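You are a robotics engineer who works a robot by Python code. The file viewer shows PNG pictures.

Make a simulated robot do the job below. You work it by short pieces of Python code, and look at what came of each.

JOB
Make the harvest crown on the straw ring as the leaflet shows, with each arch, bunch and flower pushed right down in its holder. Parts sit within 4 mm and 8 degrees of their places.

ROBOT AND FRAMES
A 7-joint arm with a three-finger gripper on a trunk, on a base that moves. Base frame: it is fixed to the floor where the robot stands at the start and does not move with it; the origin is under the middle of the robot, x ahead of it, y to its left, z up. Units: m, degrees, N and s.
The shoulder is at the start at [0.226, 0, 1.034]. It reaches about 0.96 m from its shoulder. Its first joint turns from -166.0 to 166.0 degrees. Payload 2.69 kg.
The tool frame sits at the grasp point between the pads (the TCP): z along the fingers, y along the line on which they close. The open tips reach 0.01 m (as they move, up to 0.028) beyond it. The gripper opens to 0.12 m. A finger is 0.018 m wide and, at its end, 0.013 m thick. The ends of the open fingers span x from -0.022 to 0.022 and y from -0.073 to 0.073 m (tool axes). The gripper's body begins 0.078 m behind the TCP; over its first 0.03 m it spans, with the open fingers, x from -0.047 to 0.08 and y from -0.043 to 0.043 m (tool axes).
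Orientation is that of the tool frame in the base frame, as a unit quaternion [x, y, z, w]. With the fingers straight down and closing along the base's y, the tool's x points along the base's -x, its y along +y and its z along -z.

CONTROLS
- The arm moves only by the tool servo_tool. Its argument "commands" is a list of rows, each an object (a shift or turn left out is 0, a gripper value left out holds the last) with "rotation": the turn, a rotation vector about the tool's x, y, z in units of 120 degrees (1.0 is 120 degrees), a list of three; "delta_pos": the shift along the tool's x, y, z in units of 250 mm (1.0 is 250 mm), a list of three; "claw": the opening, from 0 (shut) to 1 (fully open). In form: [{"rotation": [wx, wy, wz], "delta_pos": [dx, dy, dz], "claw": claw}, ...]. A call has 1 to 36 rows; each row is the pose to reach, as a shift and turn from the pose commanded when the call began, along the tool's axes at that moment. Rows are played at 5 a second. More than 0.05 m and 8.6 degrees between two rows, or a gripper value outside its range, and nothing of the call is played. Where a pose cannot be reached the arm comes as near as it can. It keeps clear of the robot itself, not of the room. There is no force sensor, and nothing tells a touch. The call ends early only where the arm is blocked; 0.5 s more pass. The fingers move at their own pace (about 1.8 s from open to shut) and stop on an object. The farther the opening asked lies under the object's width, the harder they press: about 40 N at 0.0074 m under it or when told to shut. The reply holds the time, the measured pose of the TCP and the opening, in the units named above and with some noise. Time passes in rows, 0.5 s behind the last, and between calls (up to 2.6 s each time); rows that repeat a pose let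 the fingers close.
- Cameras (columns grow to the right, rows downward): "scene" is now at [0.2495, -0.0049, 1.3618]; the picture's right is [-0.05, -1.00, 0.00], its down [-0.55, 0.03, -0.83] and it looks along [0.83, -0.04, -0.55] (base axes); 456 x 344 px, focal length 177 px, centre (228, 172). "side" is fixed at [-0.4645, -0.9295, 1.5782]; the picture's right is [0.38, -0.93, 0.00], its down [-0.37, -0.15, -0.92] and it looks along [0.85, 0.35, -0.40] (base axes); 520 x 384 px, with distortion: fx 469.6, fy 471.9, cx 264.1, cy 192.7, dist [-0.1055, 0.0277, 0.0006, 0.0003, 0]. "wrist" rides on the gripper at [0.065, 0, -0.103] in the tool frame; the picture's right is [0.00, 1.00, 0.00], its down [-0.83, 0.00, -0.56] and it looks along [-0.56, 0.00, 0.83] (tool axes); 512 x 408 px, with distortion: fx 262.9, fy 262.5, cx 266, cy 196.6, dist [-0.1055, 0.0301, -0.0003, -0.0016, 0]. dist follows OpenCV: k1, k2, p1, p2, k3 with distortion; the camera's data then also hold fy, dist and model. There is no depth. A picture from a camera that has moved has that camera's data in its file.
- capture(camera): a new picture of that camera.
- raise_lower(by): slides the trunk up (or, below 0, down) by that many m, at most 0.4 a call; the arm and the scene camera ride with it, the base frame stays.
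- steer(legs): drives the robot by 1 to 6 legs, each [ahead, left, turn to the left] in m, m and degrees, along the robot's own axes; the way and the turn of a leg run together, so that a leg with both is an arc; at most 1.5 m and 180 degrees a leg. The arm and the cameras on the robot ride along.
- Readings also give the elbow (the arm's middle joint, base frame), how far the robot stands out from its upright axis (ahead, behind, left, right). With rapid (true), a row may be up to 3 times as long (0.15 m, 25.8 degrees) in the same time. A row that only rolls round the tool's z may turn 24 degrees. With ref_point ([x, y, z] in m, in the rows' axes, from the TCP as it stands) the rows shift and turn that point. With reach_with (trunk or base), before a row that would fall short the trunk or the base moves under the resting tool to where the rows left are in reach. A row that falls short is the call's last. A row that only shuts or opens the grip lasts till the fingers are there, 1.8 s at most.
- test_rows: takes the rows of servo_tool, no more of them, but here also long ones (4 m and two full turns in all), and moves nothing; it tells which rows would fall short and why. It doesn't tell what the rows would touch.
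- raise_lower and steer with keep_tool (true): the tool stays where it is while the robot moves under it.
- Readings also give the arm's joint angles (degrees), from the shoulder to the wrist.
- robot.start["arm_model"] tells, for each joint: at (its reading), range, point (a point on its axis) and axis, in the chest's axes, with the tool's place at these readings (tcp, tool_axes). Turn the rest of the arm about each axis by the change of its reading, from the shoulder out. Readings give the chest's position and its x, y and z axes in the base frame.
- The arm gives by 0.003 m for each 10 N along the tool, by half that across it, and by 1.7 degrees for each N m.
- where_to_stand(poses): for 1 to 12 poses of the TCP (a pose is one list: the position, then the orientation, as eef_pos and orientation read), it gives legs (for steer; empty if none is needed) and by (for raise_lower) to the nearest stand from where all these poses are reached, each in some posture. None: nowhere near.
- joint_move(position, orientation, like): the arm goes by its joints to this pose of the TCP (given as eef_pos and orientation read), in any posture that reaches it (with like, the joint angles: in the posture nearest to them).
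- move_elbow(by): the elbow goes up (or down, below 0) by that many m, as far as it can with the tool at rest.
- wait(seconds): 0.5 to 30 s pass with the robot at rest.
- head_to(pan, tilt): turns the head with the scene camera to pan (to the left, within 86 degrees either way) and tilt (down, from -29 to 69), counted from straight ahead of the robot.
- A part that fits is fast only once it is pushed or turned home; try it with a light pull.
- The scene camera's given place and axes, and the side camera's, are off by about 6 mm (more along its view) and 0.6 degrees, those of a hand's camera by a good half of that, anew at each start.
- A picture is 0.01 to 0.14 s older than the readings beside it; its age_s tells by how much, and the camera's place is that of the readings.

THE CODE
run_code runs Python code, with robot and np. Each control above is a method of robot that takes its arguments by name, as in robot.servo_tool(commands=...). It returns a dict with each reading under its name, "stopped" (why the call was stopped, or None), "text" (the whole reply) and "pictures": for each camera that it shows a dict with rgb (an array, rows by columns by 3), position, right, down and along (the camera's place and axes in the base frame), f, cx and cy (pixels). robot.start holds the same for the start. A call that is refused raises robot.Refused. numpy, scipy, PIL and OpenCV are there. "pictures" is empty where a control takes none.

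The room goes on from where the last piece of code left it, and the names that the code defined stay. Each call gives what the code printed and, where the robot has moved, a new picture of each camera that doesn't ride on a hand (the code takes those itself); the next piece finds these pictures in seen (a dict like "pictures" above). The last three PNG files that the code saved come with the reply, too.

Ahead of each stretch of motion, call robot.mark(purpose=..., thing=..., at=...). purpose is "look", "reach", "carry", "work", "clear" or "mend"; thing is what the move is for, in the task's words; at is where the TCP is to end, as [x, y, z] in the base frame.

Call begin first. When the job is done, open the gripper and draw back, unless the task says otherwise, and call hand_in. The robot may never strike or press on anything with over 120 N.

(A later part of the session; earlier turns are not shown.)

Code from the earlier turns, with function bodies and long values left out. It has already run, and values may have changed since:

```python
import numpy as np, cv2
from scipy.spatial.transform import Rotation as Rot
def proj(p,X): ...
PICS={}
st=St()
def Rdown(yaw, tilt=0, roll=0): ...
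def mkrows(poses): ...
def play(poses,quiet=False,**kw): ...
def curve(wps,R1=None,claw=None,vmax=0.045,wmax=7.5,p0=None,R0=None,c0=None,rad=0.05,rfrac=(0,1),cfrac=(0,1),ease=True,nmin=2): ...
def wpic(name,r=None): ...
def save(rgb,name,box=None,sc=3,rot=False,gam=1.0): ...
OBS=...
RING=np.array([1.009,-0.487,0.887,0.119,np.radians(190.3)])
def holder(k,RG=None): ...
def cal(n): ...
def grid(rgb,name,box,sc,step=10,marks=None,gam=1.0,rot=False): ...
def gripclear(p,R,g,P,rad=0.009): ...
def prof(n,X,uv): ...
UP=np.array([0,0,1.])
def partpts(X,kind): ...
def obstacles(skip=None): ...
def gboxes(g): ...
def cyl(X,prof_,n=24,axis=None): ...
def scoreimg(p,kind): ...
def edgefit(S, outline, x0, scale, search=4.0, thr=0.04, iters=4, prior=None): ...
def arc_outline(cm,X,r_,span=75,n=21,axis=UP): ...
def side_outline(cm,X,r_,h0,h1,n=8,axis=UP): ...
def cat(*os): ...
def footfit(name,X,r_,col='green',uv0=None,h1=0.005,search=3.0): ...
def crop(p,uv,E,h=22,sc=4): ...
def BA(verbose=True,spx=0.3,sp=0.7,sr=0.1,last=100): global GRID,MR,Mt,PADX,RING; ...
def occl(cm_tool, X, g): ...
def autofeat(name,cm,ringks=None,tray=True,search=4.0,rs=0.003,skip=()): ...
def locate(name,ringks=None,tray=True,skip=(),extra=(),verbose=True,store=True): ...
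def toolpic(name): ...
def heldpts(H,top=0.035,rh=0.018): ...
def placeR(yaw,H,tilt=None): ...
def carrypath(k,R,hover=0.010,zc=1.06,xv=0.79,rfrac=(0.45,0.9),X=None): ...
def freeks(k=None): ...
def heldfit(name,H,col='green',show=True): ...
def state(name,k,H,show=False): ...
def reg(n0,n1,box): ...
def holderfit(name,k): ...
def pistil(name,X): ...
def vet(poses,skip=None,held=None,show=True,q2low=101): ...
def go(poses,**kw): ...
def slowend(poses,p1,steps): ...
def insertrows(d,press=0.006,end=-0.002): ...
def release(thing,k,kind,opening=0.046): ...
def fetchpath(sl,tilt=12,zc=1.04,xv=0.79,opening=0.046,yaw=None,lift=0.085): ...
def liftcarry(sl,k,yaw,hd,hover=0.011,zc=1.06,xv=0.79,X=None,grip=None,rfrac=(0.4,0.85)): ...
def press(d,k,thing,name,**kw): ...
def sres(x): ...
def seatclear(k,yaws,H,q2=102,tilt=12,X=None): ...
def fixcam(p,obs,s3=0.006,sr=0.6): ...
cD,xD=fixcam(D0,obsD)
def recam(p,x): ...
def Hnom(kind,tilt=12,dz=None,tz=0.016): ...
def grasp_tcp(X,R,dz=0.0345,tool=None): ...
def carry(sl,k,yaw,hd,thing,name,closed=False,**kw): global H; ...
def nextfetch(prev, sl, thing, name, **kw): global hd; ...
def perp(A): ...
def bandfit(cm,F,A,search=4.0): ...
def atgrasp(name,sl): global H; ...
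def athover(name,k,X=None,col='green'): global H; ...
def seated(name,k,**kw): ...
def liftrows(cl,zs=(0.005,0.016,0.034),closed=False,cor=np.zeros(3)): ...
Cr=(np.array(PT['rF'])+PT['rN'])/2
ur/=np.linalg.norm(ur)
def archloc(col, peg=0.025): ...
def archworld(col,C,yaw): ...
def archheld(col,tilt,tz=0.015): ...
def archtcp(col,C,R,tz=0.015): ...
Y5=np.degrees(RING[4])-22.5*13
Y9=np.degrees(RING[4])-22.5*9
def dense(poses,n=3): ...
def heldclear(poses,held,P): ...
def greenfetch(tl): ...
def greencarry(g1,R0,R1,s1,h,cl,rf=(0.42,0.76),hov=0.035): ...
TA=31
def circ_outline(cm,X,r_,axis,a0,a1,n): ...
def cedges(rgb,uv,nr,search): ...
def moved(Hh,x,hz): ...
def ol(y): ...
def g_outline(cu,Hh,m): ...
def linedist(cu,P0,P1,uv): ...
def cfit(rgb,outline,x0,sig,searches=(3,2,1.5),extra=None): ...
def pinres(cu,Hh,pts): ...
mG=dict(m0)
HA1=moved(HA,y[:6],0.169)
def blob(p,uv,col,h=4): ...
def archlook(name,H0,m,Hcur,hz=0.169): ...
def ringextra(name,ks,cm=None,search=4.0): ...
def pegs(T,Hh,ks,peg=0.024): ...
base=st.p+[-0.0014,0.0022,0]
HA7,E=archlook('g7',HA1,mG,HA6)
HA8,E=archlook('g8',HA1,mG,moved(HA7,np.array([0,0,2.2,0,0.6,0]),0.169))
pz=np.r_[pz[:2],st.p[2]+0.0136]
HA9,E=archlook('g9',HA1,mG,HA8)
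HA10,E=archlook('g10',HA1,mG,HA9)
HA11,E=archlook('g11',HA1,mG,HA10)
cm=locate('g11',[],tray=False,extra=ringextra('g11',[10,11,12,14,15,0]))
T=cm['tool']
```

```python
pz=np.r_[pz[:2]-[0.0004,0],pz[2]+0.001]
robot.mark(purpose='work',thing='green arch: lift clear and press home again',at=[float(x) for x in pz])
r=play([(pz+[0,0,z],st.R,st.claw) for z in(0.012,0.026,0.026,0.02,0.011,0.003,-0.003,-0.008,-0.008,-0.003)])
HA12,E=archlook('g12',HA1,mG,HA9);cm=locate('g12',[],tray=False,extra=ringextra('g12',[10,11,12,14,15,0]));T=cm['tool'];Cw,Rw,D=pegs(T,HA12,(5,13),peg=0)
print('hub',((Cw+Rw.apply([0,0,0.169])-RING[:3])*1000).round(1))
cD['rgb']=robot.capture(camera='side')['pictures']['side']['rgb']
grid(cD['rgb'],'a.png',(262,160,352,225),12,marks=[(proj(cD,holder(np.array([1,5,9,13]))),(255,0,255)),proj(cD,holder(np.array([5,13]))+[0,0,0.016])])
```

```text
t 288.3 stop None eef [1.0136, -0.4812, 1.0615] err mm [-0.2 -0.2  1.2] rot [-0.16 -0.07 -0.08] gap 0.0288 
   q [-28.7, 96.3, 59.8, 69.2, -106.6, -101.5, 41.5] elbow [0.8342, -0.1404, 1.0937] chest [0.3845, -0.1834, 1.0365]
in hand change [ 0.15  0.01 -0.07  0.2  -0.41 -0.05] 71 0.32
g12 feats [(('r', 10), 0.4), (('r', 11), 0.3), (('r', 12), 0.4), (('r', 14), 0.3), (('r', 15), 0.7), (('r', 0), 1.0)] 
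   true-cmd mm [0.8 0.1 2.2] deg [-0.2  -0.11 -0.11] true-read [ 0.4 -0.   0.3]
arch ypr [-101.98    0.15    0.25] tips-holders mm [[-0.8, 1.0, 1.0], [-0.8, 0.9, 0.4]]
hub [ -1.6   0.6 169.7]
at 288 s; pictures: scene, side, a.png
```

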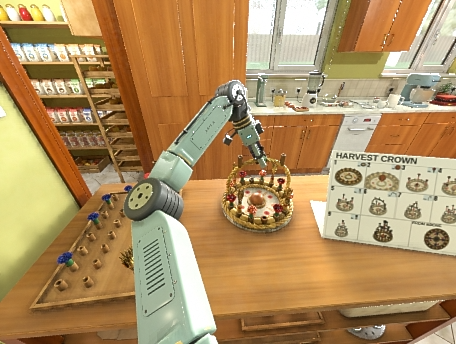

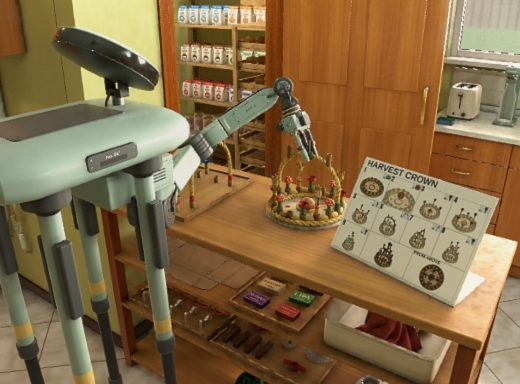

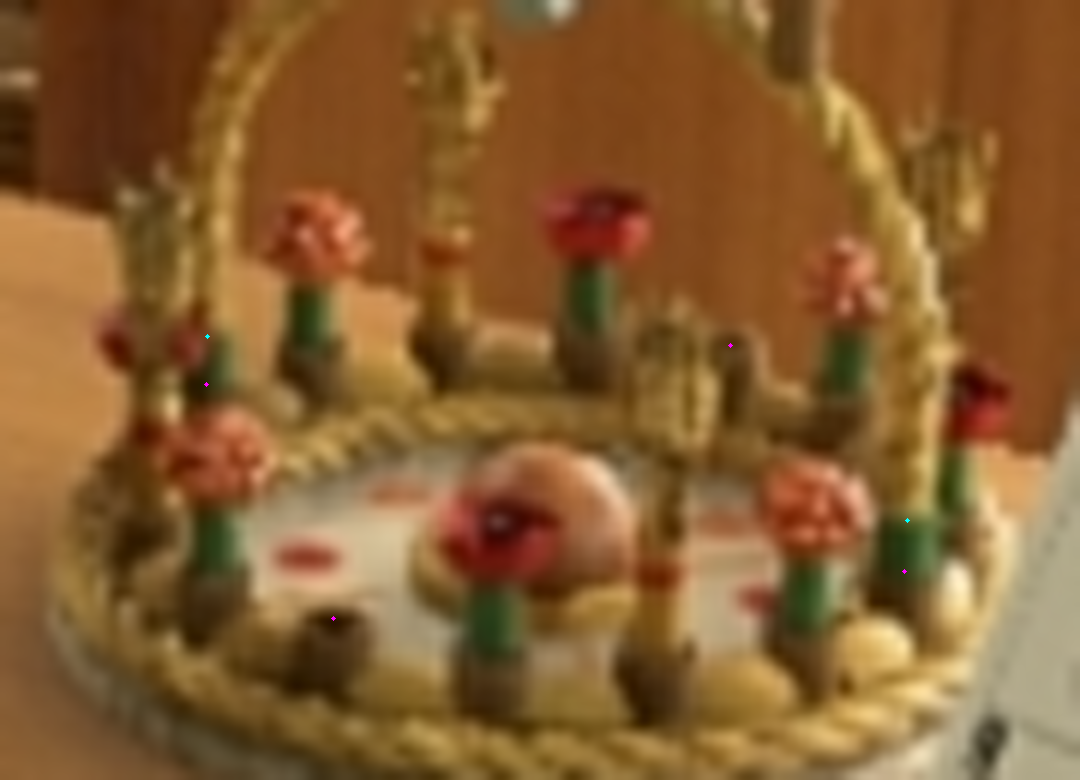

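```python
OBS['green']=archworld('green',RING[:3],Y5)
R0=Rdown(-9.45,TA);g1=archtcp('red',Cr,R0,0.014)
a1=[(st.p,st.R,0.044/0.12)]+curve([st.p+[0.003,0.015,0.085],[g1[0]+0.01,g1[1]-0.08,1.15],[g1[0],g1[1],1.135],g1+[0,0,0.028]],R0,claw=0.044/0.12,c0=0.044/0.12,rad=[0.04,0.05,0.02],rfrac=(0.2,0.88),wmax=8.4)
vet(a1[3:-1]);print([round(min(gripclear(p_,R_,0.044,np.vstack([OBS['green'],OBS['red']])).values()),3) for p_,R_,_ in a1])
R1=Rdown(Y9,TA);s1=archtcp('red',RING[:3],R1,0.014);cl=0.021/0.12
def redcarry(g1,R0,R1,s1,cl,h=0.118,end=0.075):
    a2=[(g1+[0,0,z],R0,cl) for z in(0.005,0.016,0.034)]
    return a2+curve([g1+[0,0,0.085],s1+[0.006,0.2,h],s1+[0,0,h],s1+[0,0,end]],R1,p0=a2[-1][0],R0=R0,c0=cl,rad=[0.03,0.08,0.015],vmax=0.045)
a2=redcarry(g1,R0,R1,s1,cl);Rr=OBS.pop('red');print(heldclear(a2[2:],archheld('red',TA,0.014),obstacles()));vet(a1[3:]+a2);OBS['red']=Rr
print(robot.test_rows(commands=mkrows(a1[2::2]+[(g1,R0,cl)]+a2[2::2]+[(s1,R1,cl)]))['text'])
```

```text
rows 15 {'arm': (0.039, 'elbow', 2), 'grip': (0.01, 'dtip', 0), 'low': (0.033, 'elbow', 2)} q end [-83. 100.  54. 107. -95. -95. -32.] q4 61..107 q6min -108 q7 -33..43
[np.float64(0.005), np.float64(0.004), np.float64(0.01), np.float64(0.009), np.float64(0.024), np.float64(0.039), np.float64(0.048), np.float64(0.063), np.float64(0.08), np.float64(0.097), np.float64(0.114), np.float64(0.111), np.float64(0.086), np.float64(0.062), np.float64(0.044), np.float64(0.036), np.float64(0.03), np.float64(0.016), np.float64(0.01)]
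(np.float64(0.0), 8.333333333333334)
rows 31 {'arm': (0.089, 'elbow', 4), 'grip': (0.01, 'dtip', 0), 'low': (0.081, 'elbow', 4)} q end [ -29.  113.   64.   84.  -84. -102.  -59.] q4 61..111 q6min -108 q7 -59..43
every row is in reach
at 288 s; pictures: scene, side
```

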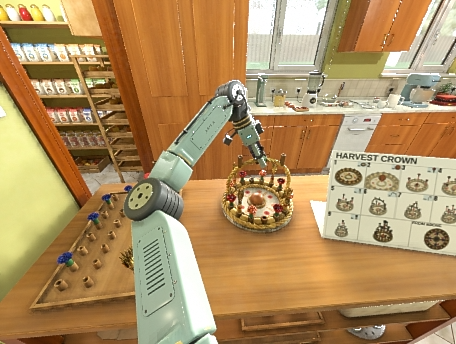

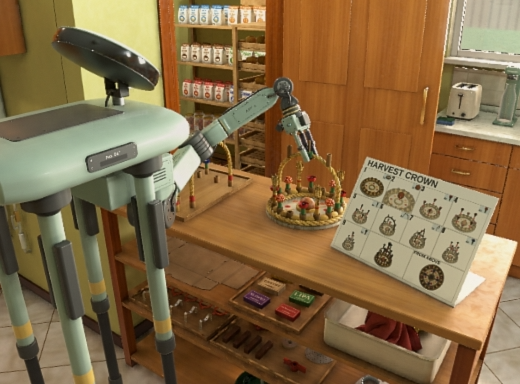

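```python
robot.mark(purpose='clear',thing='green arch',at=[float(x) for x in st.p])
r=play(a1[:1],quiet=True);p=wpic('g13')
HA13,E=archlook('g13',HA1,mG,HA12);cm=locate('g13',[],tray=False,extra=ringextra('g13',[10,11,12,14,15,0]));T=cm['tool'];Cw,Rw,D=pegs(T,HA13,(5,13),peg=0)
PINTOP=Cw+Rw.apply([0,0,0.2203]);print('pin top',((PINTOP-RING[:3])*1000).round(1))
robot.mark(purpose='reach',thing='red arch',at=[float(x) for x in g1])
r=go(a1[1:]);p=wpic('ra0');Gs=OBS.pop('green');cm=locate('ra0');OBS['green']=Gs
T=cm['tool'];print('hub in tool',(T[1].inv().apply(Cr+[0,0,0.1885]-T[0])*1000).round(1))
grid(p['rgb'],'a.png',(0,0,512,408),2,marks=[proj(cm,cyl(Cr,[(0.0147,0.1988)])),proj(cm,cyl(Cr-0.078*ur,[(0.0083,0.2003)])),proj(cm,cyl(Cr+0.078*ur,[(0.0083,0.2003)]))],rot=True)
```

```text
in hand change [ 0.49  0.26  1.57  0.36 -0.86  0.24] 51 0.42
g13 feats [(('r', 10), 0.3), (('r', 11), 0.3), (('r', 12), 0.3), (('r', 14), 0.0), (('r', 15), 0.9), (('r', 0), 0.7)] 
   true-cmd mm [1.1 1.6 0.6] deg [-0.2  -0.13 -0.12] true-read [ 0.8  0.4 -0.1]
arch ypr [-101.76   -0.7     0.62] tips-holders mm [[-0.3, -0.7, -0.8], [0.6, -1.0, 2.2]]
pin top [ -1.6   2.2 221. ]
t 293.2 stop None eef [0.9819, -0.1109, 1.099] err mm [-0.2  0.8 -2.2] rot [-0.27 -0.06  0.09] gap 0.0445 
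   q [-82.3, 97.8, 53.9, 108.6, -92.7, -95.1, -33.0] elbow [0.6351, 0.1134, 1.1057] chest [0.3854, -0.1836, 1.0368]
ra0 feats [] 
   true-cmd mm [ 0.2  0.9 -1.2] deg [-0.31 -0.01  0.13] true-read [0. 0. 0.]
hub in tool [13.9 -0.7 37. ]
at 293 s; pictures: scene, side, a.png
```

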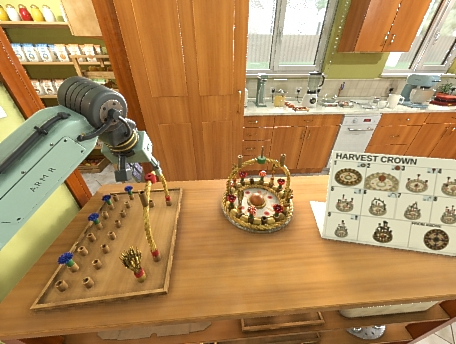

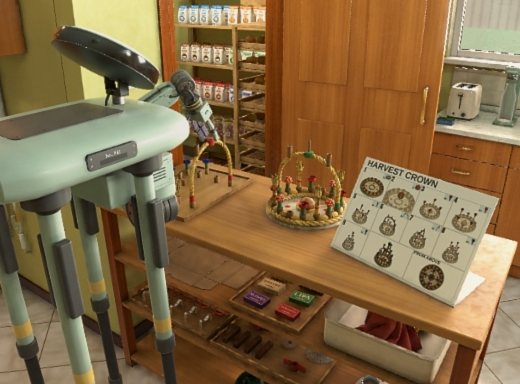

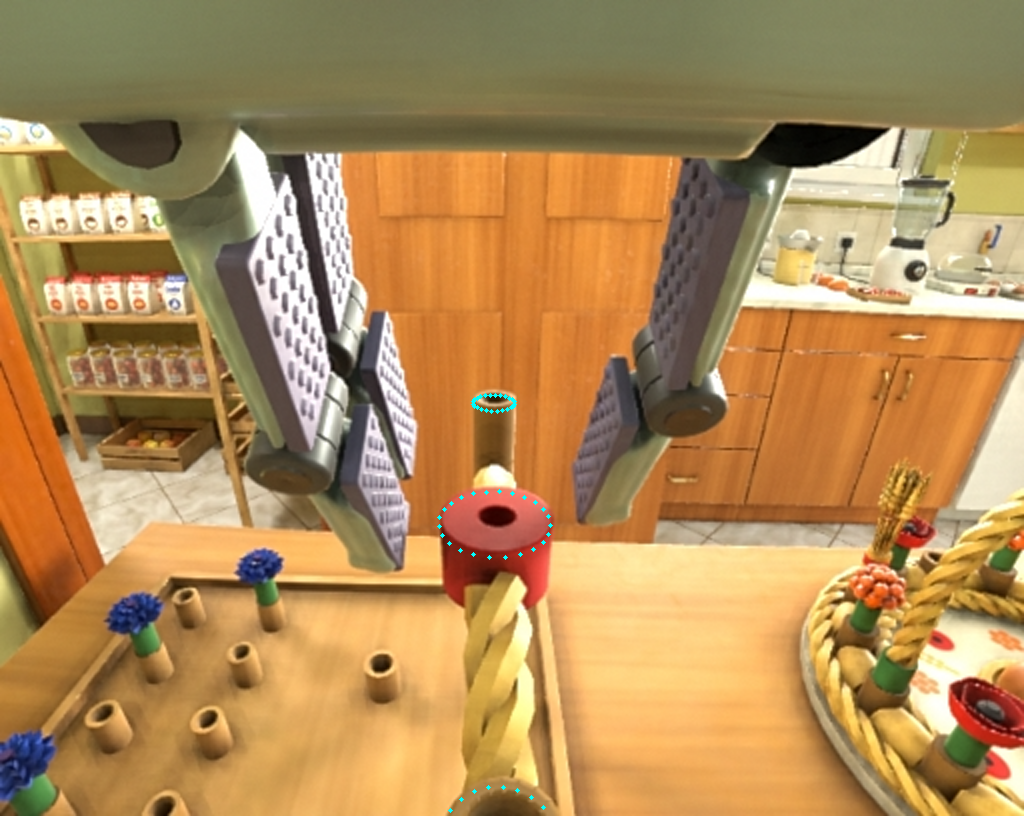

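```python
g1c=g1+st.R.apply([0,-0.0003,0])
r=play([(g1c+[0,0,0.011],R0,st.claw),(g1c,R0,st.claw)])
p=wpic('ra1');ex=ringextra('ra1',[4,6,7,8]);Gs=OBS.pop('green');cm=locate('ra1',extra=ex);OBS['green']=Gs
T=cm['tool'];print('hub in tool',(T[1].inv().apply(Cr+[0,0,0.1885]-T[0])*1000).round(1))
grid(p['rgb'],'a.png',(166,0,366,260),4,marks=[proj(cm,cyl(Cr,[(0.0147,0.1988)])),proj(cm,cyl(Cr-0.078*ur,[(0.0083,0.2003)])),proj(cm,cyl(Cr+0.078*ur,[(0.0083,0.2003)]))],rot=True)
grid(p['rgb'],'b.png',(0,20,130,190),6,marks=[proj(cm,cyl(holder(5),[(0.0112,0)]))],rot=True)
```

```text
t 293.9 stop None eef [0.9832, -0.1111, 1.0734] err mm [1.1 0.9 0.2] rot [-0.27 -0.06  0.09] gap 0.0445 
   q [-83.2, 95.0, 55.8, 111.6, -90.3, -93.9, -33.6] elbow [0.6326, 0.1198, 1.0869] chest [0.3856, -0.1835, 1.0367]
ra1 feats [(('r', 4), 0.3), (('r', 6), 0.4)] 
   true-cmd mm [ 0.3  0.9 -0.7] deg [-0.24  0.02  0.09] true-read [-0.4  0.2 -0.8]
hub in tool [-0.2 -0.6 13.3]
at 294 s; pictures: scene, side, a.png, b.png
```

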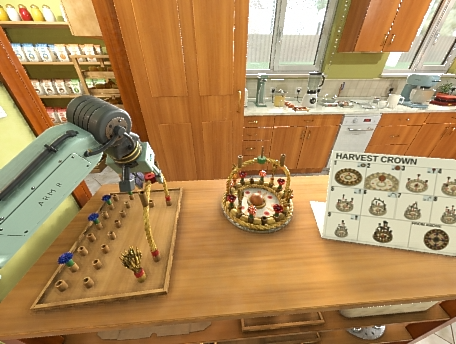

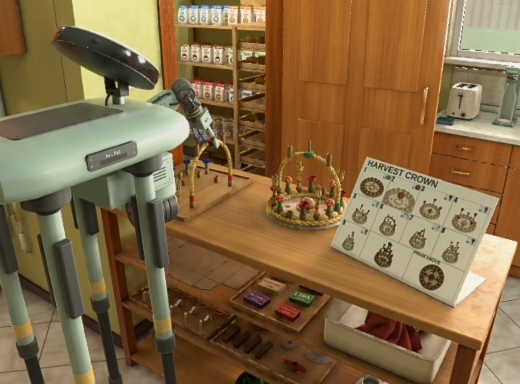

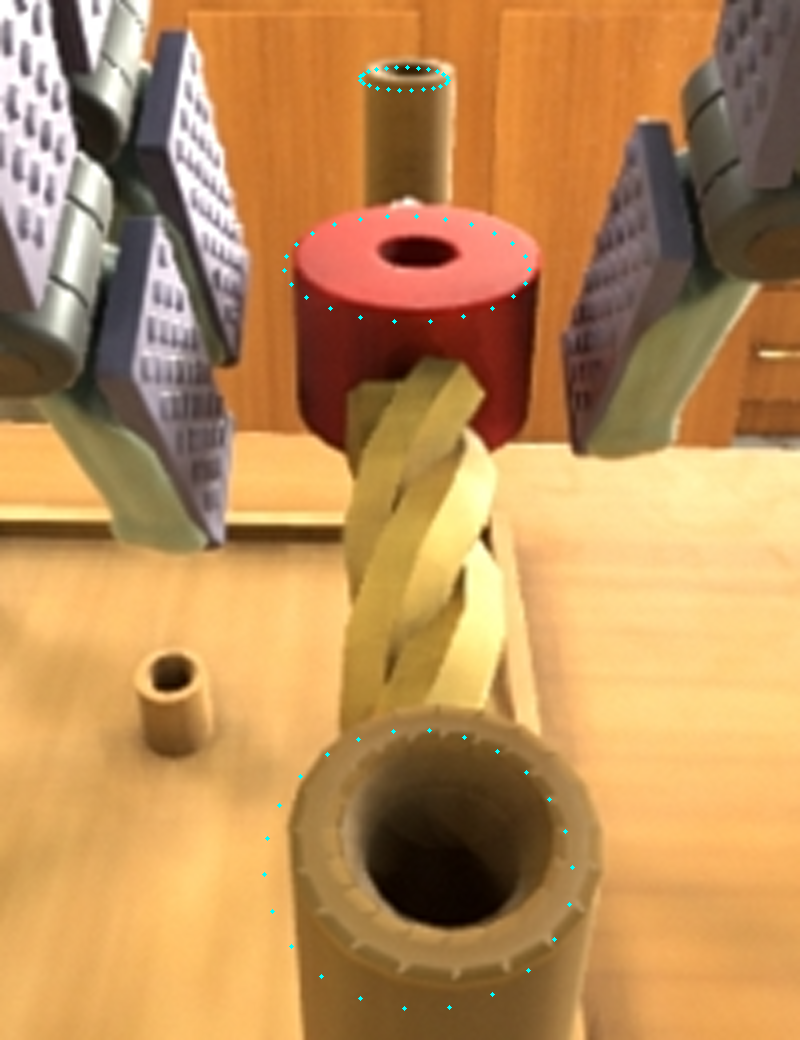

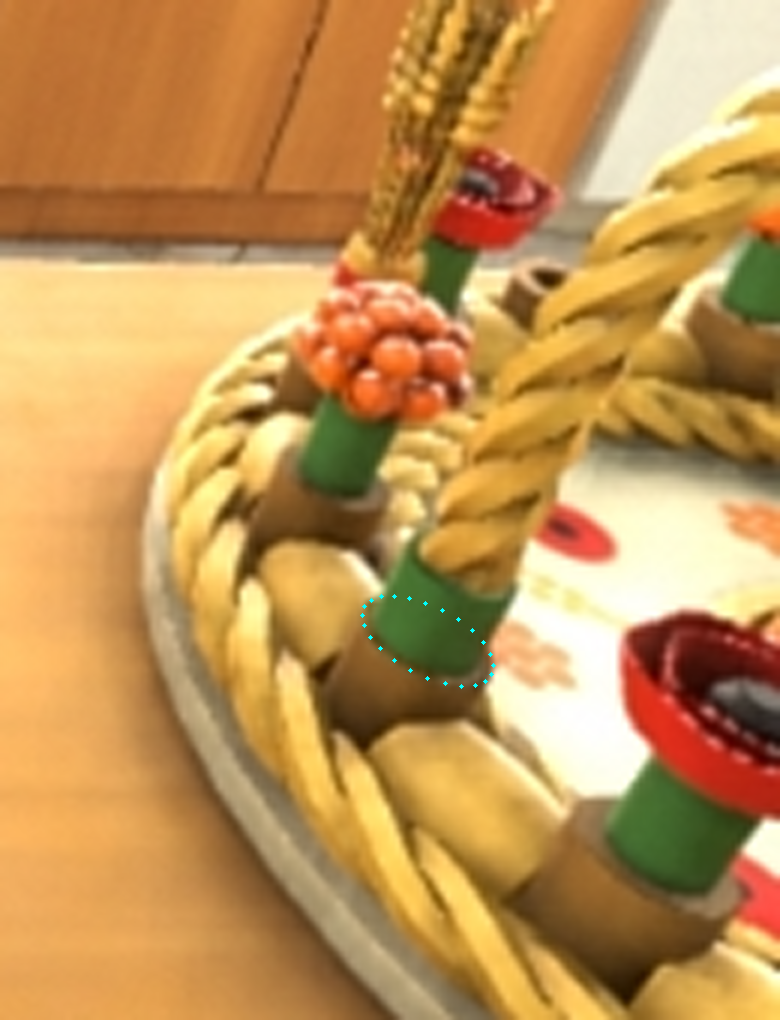

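```python
def r_outline(cu,Hh,m):
    W=lambda *a_:Hh['C']+Hh['R'].apply(np.array(a_)*1e-3);ax=Hh['R'].apply(UP);ro=m['ro']*1e-3;rh=m['rh']*1e-3
    return cat(circ_outline(cu,W(0,0,m['ht']),m['ri']*1e-3,ax,0,340,18),circ_outline(cu,W(0,0,m['ht']),rh,ax,-70,70,15),circ_outline(cu,W(0,0,m['ht']),rh,ax,110,155,5),circ_outline(cu,W(0,0,m['ht']),rh,ax,205,250,5),
      circ_outline(cu,W(-m['uh'],0,m['zh']),ro,ax,95,265,21),side_outline(cu,W(-m['uh'],0,m['zh']),ro,-0.014,-0.001,7,axis=ax),
      side_outline(cu,W(m['uh'],0,m['zh']),ro,-0.022,-0.002,7,axis=ax),circ_outline(cu,W(m['uh'],0,m['zh']),ro,ax,130,230,6))
T=cal('ra1')['tool'];HR={'C':T[1].inv().apply(Cr-T[0]),'R':T[1].inv()*Rot.from_euler('z',-9.45,degrees=True)}
mr0=dict(ht=200.2,rh=14.7,ri=4.7,uh=78,zh=201.8,ro=8.27);kr=list(mr0);cu=toolpic('ra1')
def olr(y): m={k:mr0[k]+v for k,v in zip(kr,y[6:])};return r_outline(cu,moved(HR,y[:6],0.1885),m)
y0=np.r_[0,-1.1,0,0,0,0.25,np.zeros(6)]
y,E,med,sd=cfit(cu['rgb'],olr,y0,np.array([0.7,1,0.4,0.25,0.1,0.3,1,.3,.4,.3,1,.1]),searches=(4,2.5,1.5));print(y.round(2),len(E),med)
mR={k:mr0[k]+v for k,v in zip(kr,y[6:])};HR1=moved(HR,y[:6],0.1885);print(mR)
grid(cu['rgb'],'a.png',(166,0,366,260),4,marks=[E],rot=True)
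hub=HR1['C']+HR1['R'].apply([0,0,0.19]);print('hub',hub*1000)
robot.mark(purpose='carry',thing='red arch',at=[float(x) for x in s1])
g1c=st.p+st.R.apply([0,hub[1]+0.00015,0])
r=play([(g1c,st.R,st.claw),(g1c,st.R,0.021/0.12)])
p=wpic('ra2');cu=toolpic('ra2')
y,E,med,sd=cfit(cu['rgb'],lambda y:r_outline(cu,moved(HR1,y,0.1885),mR),np.array([0,-hub[1]*1000,0,0,0,0]),np.array([2,2,2,1,2,2.]),searches=(5,3,1.5));print(y.round(2),sd.round(2),len(E),med)
HR2=moved(HR1,y,0.1885);grid(cu['rgb'],'b.png',(166,0,366,260),4,marks=[E],rot=True)
```

```text
[ 0.69 -1.36 -0.1  -0.08  0.03  0.06 -0.05  0.07 -0.12 -0.53 -0.63  0.15] 98 0.16631591032881787
{'ht': np.float64(200.15443820906185), 'rh': np.float64(14.77440541488685), 'ri': np.float64(4.57702169007125), 'uh': np.float64(77.46774282584859), 'zh': np.float64(201.1708045704335), 'ro': np.float64(8.424488489041261)}
hub [-1.5141 -1.9324 12.4904]
t 295.2 stop None eef [0.9825, -0.1112, 1.0726] err mm [ 0.7  2.6 -0.6] rot [-0.27 -0.06  0.09] gap 0.0299 
   q [-83.0, 95.0, 55.8, 111.6, -90.3, -94.0, -33.9] elbow [0.6363, 0.1173, 1.0896] chest [0.3856, -0.1835, 1.0367]
[-0.35  1.55 -0.13 -0.11  0.02  0.02] [0.15 0.06 0.08 0.25 0.08 0.04] 98 0.17523329047192132
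at 295 s; pictures: scene, side, a.png, b.png
```

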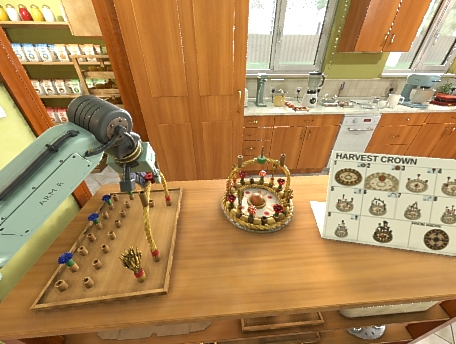

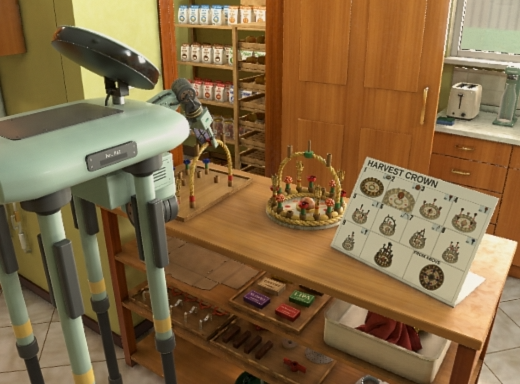

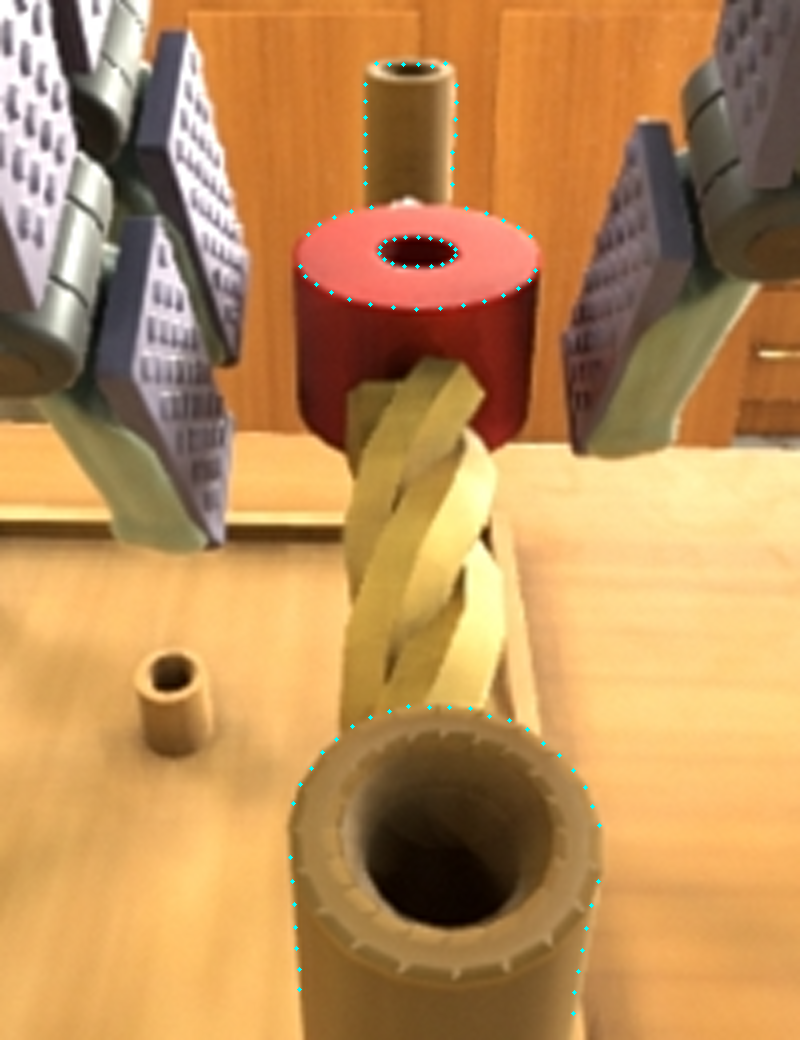

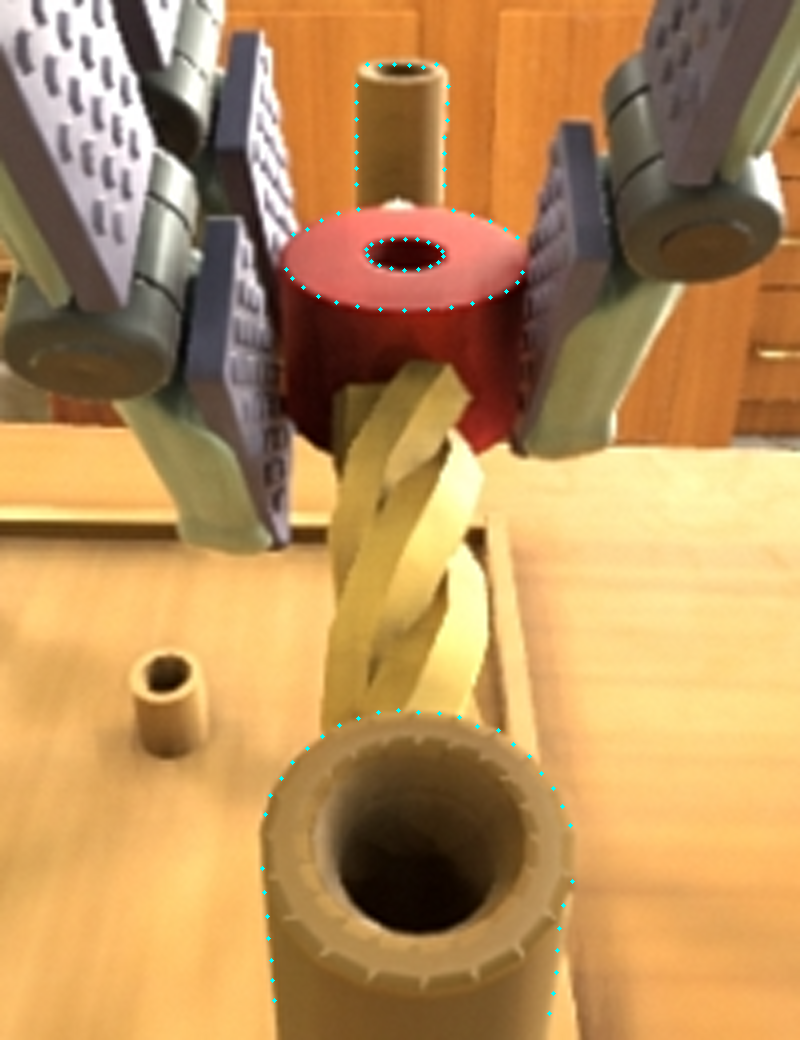

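```python
OBS.pop('red');R1=Rot.from_euler('z',Y9,degrees=True)*HR2['R'].inv();s1=RING[:3]-R1.apply(HR2['C']);cl=st.claw
a2=[(st.p+[0,0,z],st.R,cl) for z in(0.005,0.016,0.034)]
a2+=curve([st.p+[0,0,0.10],s1+[0.008,0.2,0.155],s1+[0,0,0.155],s1+[0,0,0.10]],R1,p0=a2[-1][0],c0=cl,rad=[0.04,0.08,0.03],vmax=0.042)
L=archloc('red');held=np.c_[HR2['C']+HR2['R'].apply(L[:,:3]),L[:,3]]
hc=heldclear(a2[2:],held,obstacles());b_=vet(a2);t=robot.test_rows(commands=mkrows(a2))['text'];print(hc,t)
def redlook(name,Hcur,x0=np.zeros(6),searches=(3,2,1.5),show='a.png',new=True):
    if new: wpic(name)
    cu=toolpic(name)
    y,E,med,sd=cfit(cu['rgb'],lambda y:r_outline(cu,moved(Hcur,y,0.1885),mR),np.array(x0,float),np.array([3,3,3,1.5,3,3.]),searches=searches);print('in hand change',y.round(2),sd.round(2),len(E),round(med,2))
    Hn=moved(Hcur,y,0.1885);grid(cu['rgb'],show,(166,0,366,260),4,marks=[(r_outline(cu,Hn,mR)[0],(255,0,255)),E],rot=True);return Hn
if hc[0]>0.015 and 'every row' in t and min(v[0] for v in b_.values())>0.015:
    r=go(a2);HR3=redlook('ra3',HR2,searches=(8,5,3,1.5))
```

```text
rows 16 {'arm': (0.153, 'wrist', 15), 'grip': (0.046, 'dtip', 15), 'low': (0.16, 'elbow', 4)} q end [ -26.  113.   61.   81.  -82. -106.  -56.] q4 73..111 q6min -108 q7 -56..-32
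(np.float64(0.023), 9.0) every row is in reach
t 298.8 stop None eef [1.0082, -0.4844, 1.186] err mm [0.9 1.5 0. ] rot [-0.22  0.05  0.1 ] gap 0.0299 
   q [-28.3, 117.2, 65.1, 80.7, -87.2, -101.0, -56.9] elbow [0.7932, -0.1579, 1.2136] chest [0.3841, -0.1833, 1.0371]
in hand change [-0.8  -0.04  0.35 -0.27  0.16  0.01] [0.15 0.06 0.09 0.26 0.08 0.04] 97 0.21
at 299 s; pictures: scene, side, a.png
```

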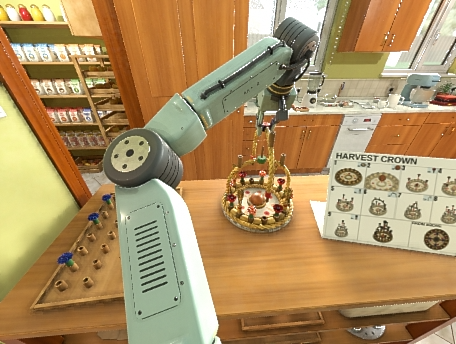

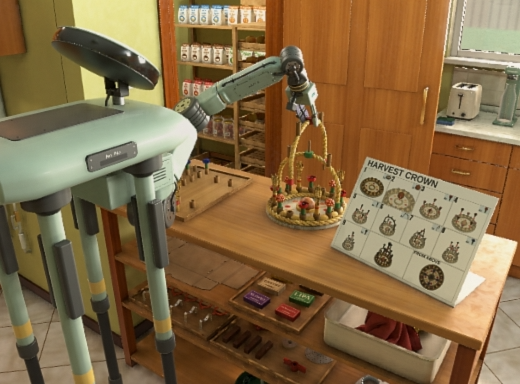

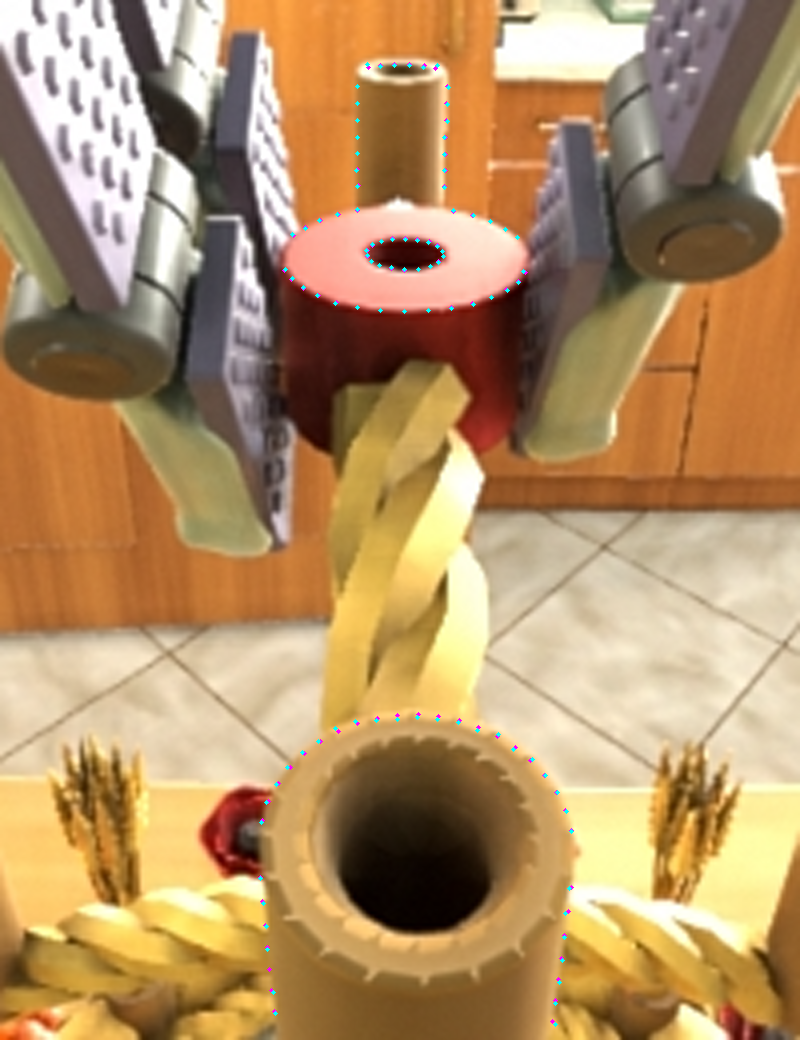

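```python
s1=s1-np.array([0.0006,0.0006,0])
r=go([(s1+[0,0,z],R1,cl) for z in(0.085,0.066,0.054,0.0485)])
HR4=redlook('ra4',HR2,show='b.png');cm=locate('ra4',[],tray=False,extra=ringextra('ra4',[6,7,8,10,11,12,4,14]));T=cm['tool']
Cw,Rw,D=pegs(T,HR2,(1,9));print('hub bottom',((Cw+Rw.apply([0,0,0.178])-RING[:3])*1000).round(1))
u5=np.array([np.cos(np.radians(Y5)),np.sin(np.radians(Y5)),0])
grid(cm['rgb'],'a.png',(60,0,470,200),2.8,marks=[proj(cm,cyl(RING[:3]+s_*0.078*u5,[(0.0083,0.186)])) for s_ in(-1,1)]+[proj(cm,cyl(RING[:3],[(0.0147,0.178),(0.003,0.2203)]))],rot=True)
```

```text
t 300.1 stop None eef [1.0065, -0.4855, 1.1336] err mm [-0.2  1.  -0.9] rot [-0.13  0.18  0.24] gap 0.0299 
   q [-30.7, 113.2, 67.2, 88.3, -85.4, -97.9, -61.1] elbow [0.8025, -0.1394, 1.1913] chest [0.3857, -0.1831, 1.0355]
in hand change [-0.5  -0.03  0.23  0.1   0.33  0.01] [0.17 0.06 0.09 0.27 0.08 0.04] 97 0.19
ra4 feats [(('r', 6), 0.6), (('r', 7), 0.3), (('r', 8), 0.6), (('r', 11), 0.1)] 
   true-cmd mm [ 0.7  0.9 -1.2] deg [-0.17  0.13  0.15] true-read [ 0.1 -0.5  0.1]
arch ypr [-11.83   0.1   -0.19] tips-holders mm [[-0.5, -0.6, 23.4], [-0.3, -0.1, 23.0]]
hub bottom [  0.1   0.2 225.2]
at 300 s; pictures: scene, side, b.png, a.png
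```

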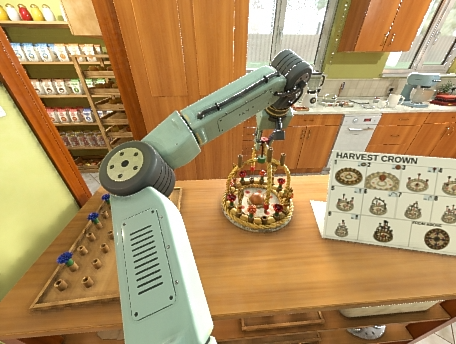

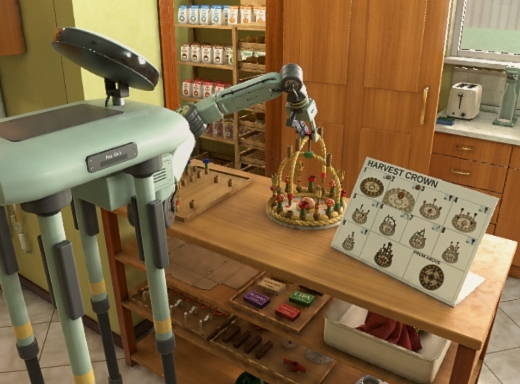

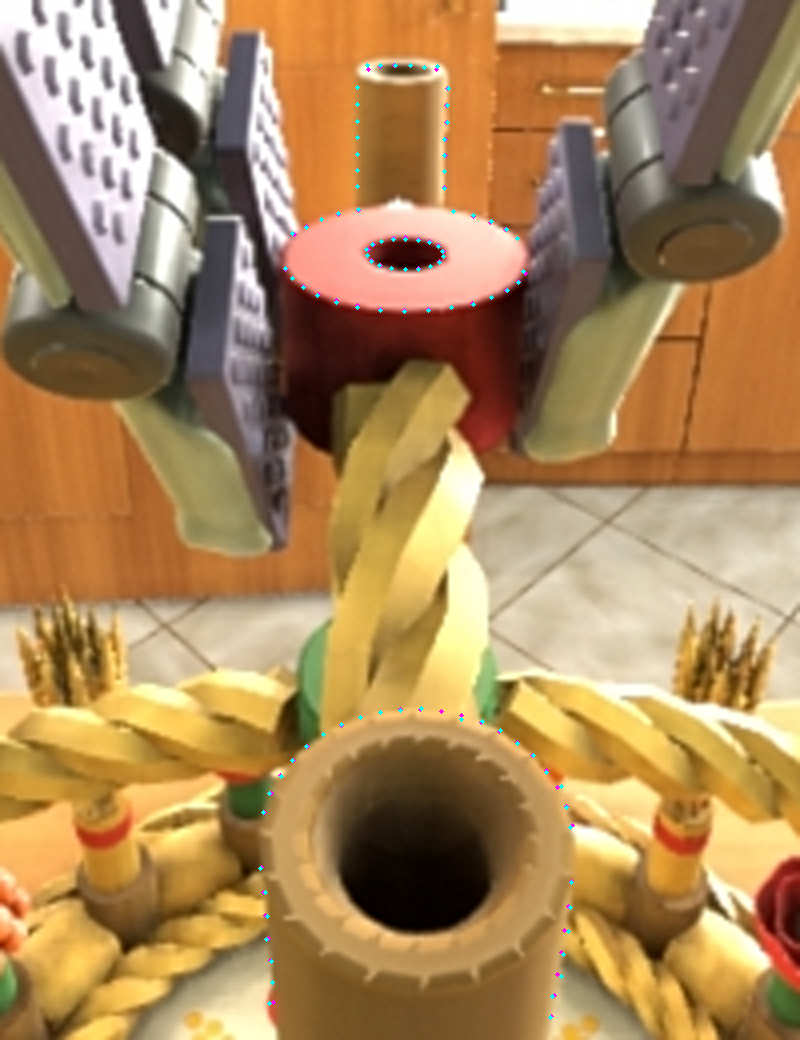

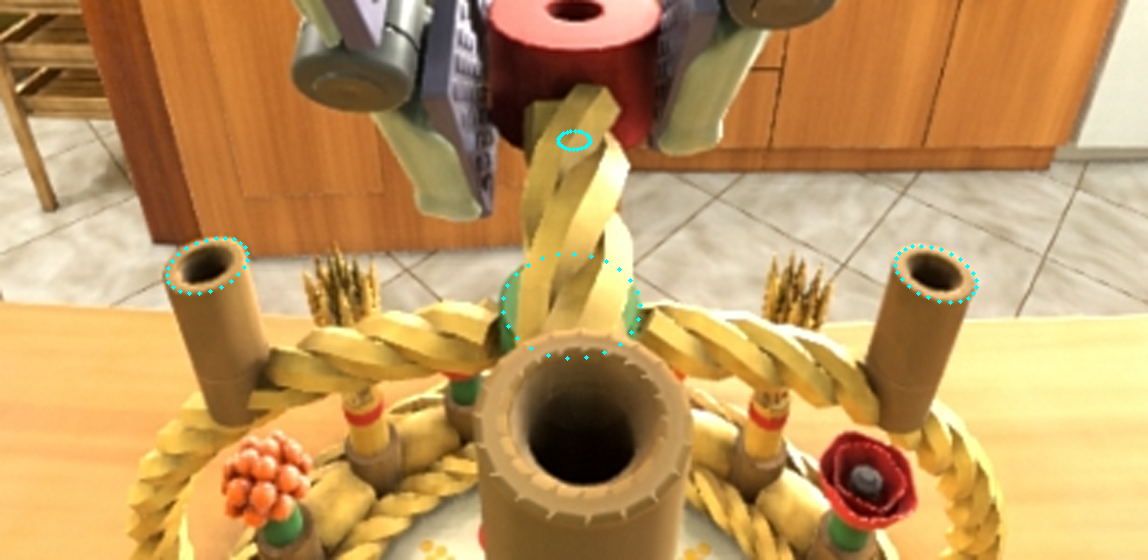

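```python
base=st.p.copy();seatR=base-[0,0,0.0472]
robot.mark(purpose='work',thing='red arch: push onto the pin and into its holders',at=[float(x) for x in seatR])
r=play([(base-[0,0,z],st.R,st.claw) for z in(0.003,0.008,0.015)])
if r['eef_pos'][2]-st.p[2]<0.002:
    r=play([(base+[0.0002,0.0002,-z],st.R,st.claw) for z in(0.021,0.026,0.031)])
HR5=redlook('ra5',HR2,show='a.png');cm=locate('ra5',[],tray=False,extra=ringextra('ra5',[6,7,8,10,11,12,4,14]));T=cm['tool']
Cw,Rw,D=pegs(T,HR5,(1,9))
```

```text
t 301.0 stop None eef [1.0088, -0.4858, 1.1185] err mm [ 2.1  0.7 -1. ] rot [-0.13  0.18  0.24] gap 0.0299 
   q [-31.4, 112.4, 68.4, 90.1, -85.1, -96.5, -62.2] elbow [0.8023, -0.1345, 1.1858] chest [0.3851, -0.1825, 1.0361]
t 302.1 stop None eef [1.0084, -0.4865, 1.1036] err mm [ 1.5 -0.2  0.1] rot [-0.1   0.17  0.13] gap 0.0299 
   q [-31.8, 111.1, 69.0, 91.9, -84.1, -96.0, -63.3] elbow [0.8081, -0.136, 1.1737] chest [0.385, -0.1825, 1.0361]
in hand change [-0.28 -0.07  0.15  0.09  0.18 -0.04] [0.15 0.06 0.09 0.25 0.08 0.04] 98 0.23
ra5 feats [(('r', 6), 0.8), (('r', 7), 0.3), (('r', 8), 0.2), (('r', 11), 0.0), (('r', 12), 0.4)] 
   true-cmd mm [ 0.9 -0.4  0.4] deg [-0.12  0.21  0.1 ] true-read [-0.4 -0.5  0.3]
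arch ypr [-11.92   0.36  -0.07] tips-holders mm [[-1.3, -0.9, -5.2], [-1.1, -0.6, -6.7]]
at 302 s; pictures: scene, side, a.png
```

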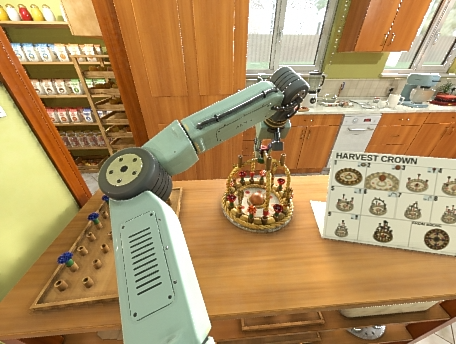

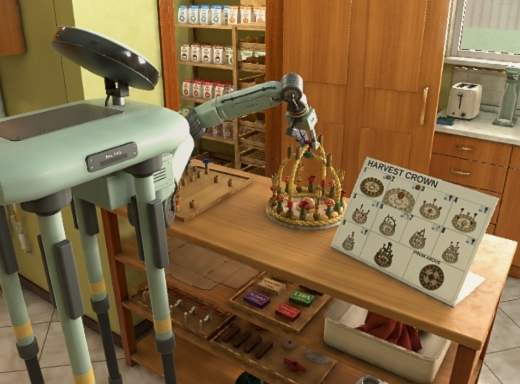

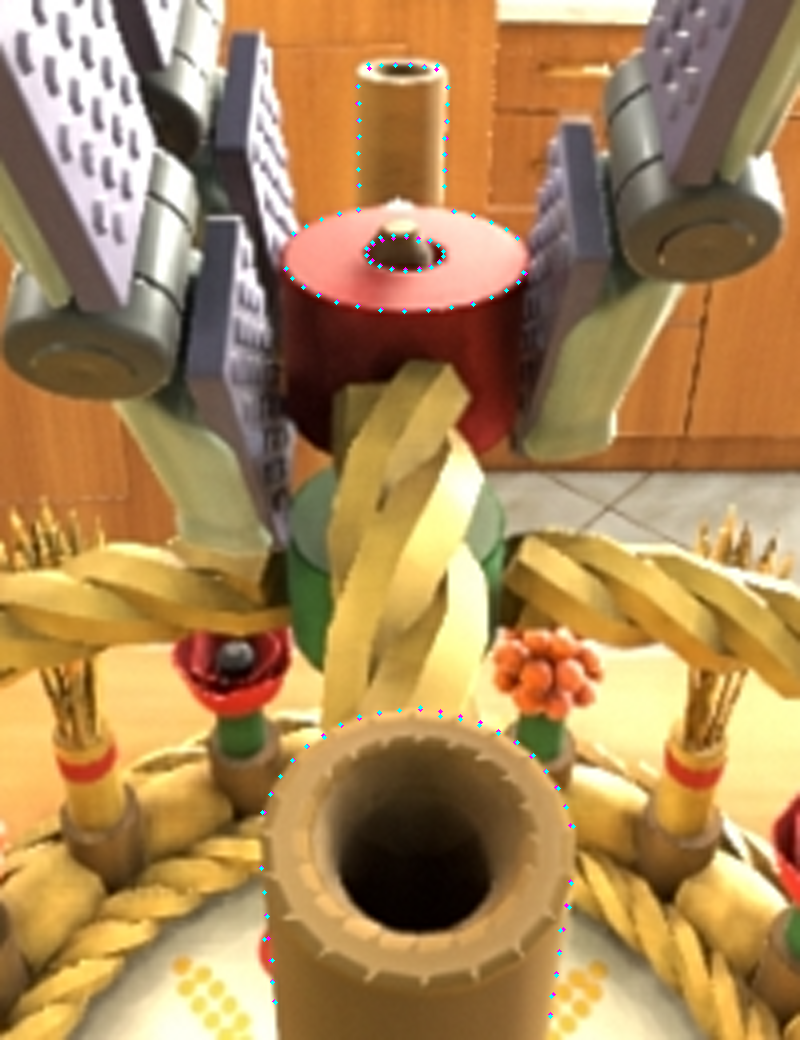

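```python
r=play([(st.p-[0,0,z],st.R,st.claw) for z in(0.005,0.009)]+[(st.p-[0,0,0.009],st.R,0.034/0.12)])
p=wpic('ra6');HR6=redlook('ra6',HR5,x0=[0,0,-9,0,0,0],searches=(6,4,2.5,1.5),new=False);cm=locate('ra6',[],tray=False,extra=ringextra('ra6',[6,7,8,10,11,12,4,14]));T=cm['tool']
Cw,Rw,D=pegs(T,HR6,(1,9),peg=0)
```

```text
t 303.2 stop None eef [1.0079, -0.4864, 1.0964] err mm [ 1.  -0.1  1.9] rot [-0.21  0.19  0.1 ] gap 0.0344 
   q [-32.0, 110.3, 69.4, 92.8, -83.6, -95.6, -63.8] elbow [0.8068, -0.1318, 1.1716] chest [0.385, -0.1825, 1.0361]
in hand change [-0.96  0.43 -9.87 -0.17 -0.03 -0.18] [0.24 0.07 0.14 0.35 0.13 0.04] 86 0.24
ra6 feats [(('r', 6), 0.6), (('r', 7), 0.3), (('r', 8), 0.4), (('r', 10), 0.0), (('r', 11), 0.2), (('r', 12), 0.3)] 
   true-cmd mm [ 0.9 -0.3  1.7] deg [-0.15  0.22  0.09] true-read [-0.4  0.  -0.2]
arch ypr [-12.11   0.34  -0.28] tips-holders mm [[-2.1, -0.5, 1.2], [-2.0, -1.0, -0.2]]
at 303 s; pictures: scene, side, a.png
```

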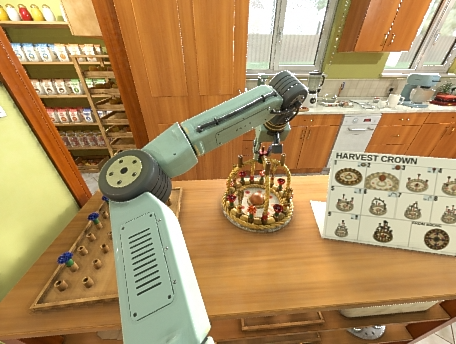

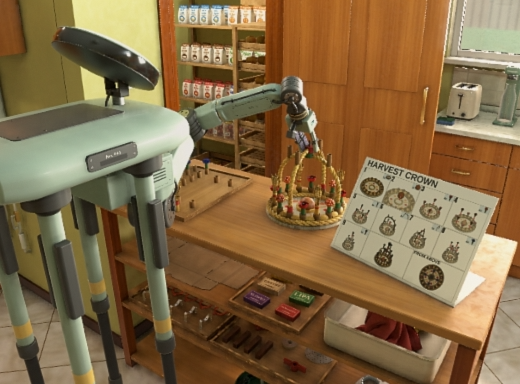

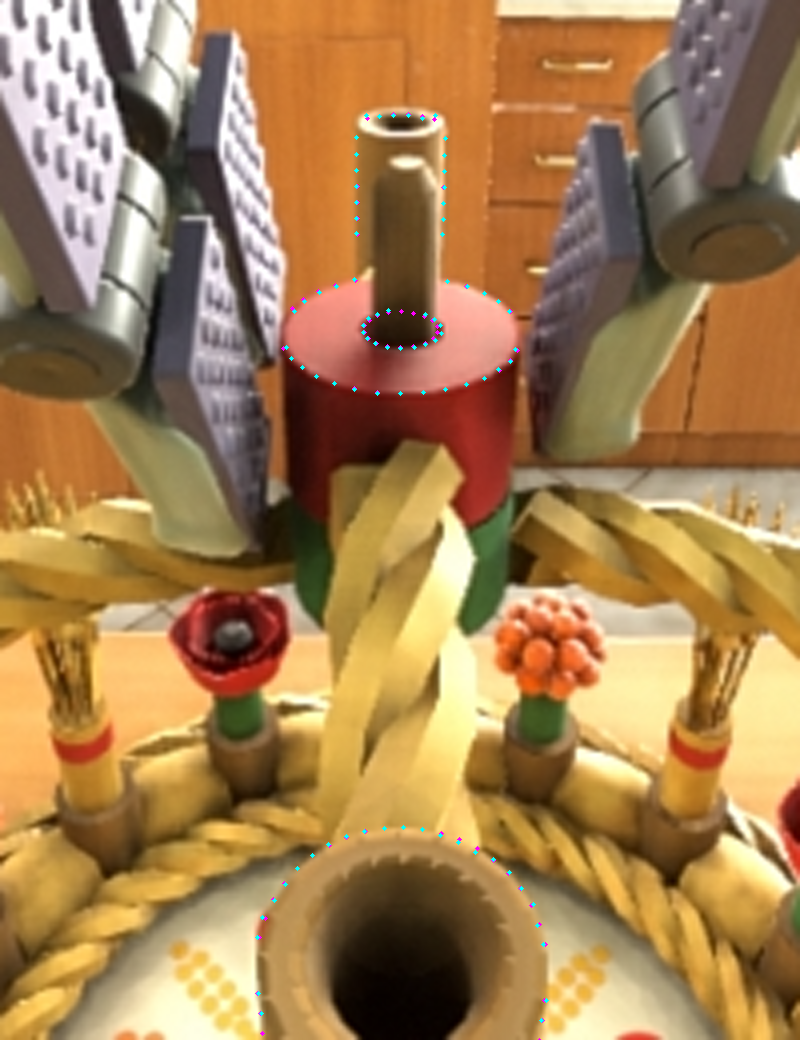

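```python
p0=st.p+[0,0.0002,0.004];cl=0.0215/0.12
robot.mark(purpose='work',thing='red arch: press home',at=[float(x) for x in p0])
r=play([(p0,st.R,st.claw),(p0,st.R,cl),(p0,st.R,cl)]+[(p0-[0,0,z],st.R,cl) for z in(0.004,0.008,0.008,0.003)])
HR7=redlook('ra7',HR6,x0=[0,0,-2,0,0,0],searches=(5,3,1.5));cm=locate('ra7',[],tray=False,extra=ringextra('ra7',[6,7,8,10,11,12,4,14]));T=cm['tool']
Cw,Rw,D=pegs(T,HR7,(1,9),peg=0)
cD['rgb']=robot.capture(camera='side')['pictures']['side']['rgb']
grid(cD['rgb'],'b.png',(262,135,352,225),11,marks=[(proj(cD,holder(np.array([1,5,9,13]))),(255,0,255))])
```

```text
t 305.5 stop None eef [1.0078, -0.485, 1.1007] err mm [0.9 1.1 5.2] rot [-0.39 -0.16  0.18] gap 0.0298 
   q [-32.0, 110.4, 69.0, 92.7, -83.3, -95.8, -63.7] elbow [0.8089, -0.1316, 1.1703] chest [0.3846, -0.1824, 1.036]
in hand change [-0.13 -0.32 -3.89  0.05  0.41 -0.16] [0.31 0.07 0.19 0.36 0.16 0.05] 83 0.26
ra7 feats [(('r', 6), 0.6), (('r', 7), 0.5), (('r', 8), 0.4), (('r', 10), 0.0), (('r', 11), 0.2), (('r', 12), 0.4)] 
   true-cmd mm [0.8 0.  4.8] deg [-0.32 -0.15  0.13] true-read [-0.2 -0.2 -0.2]
arch ypr [-12.23   0.35  -0.31] tips-holders mm [[-2.2, -0.2, 1.5], [-2.3, -1.2, 0.0]]
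at 306 s; pictures: scene, side, a.png, b.png
```

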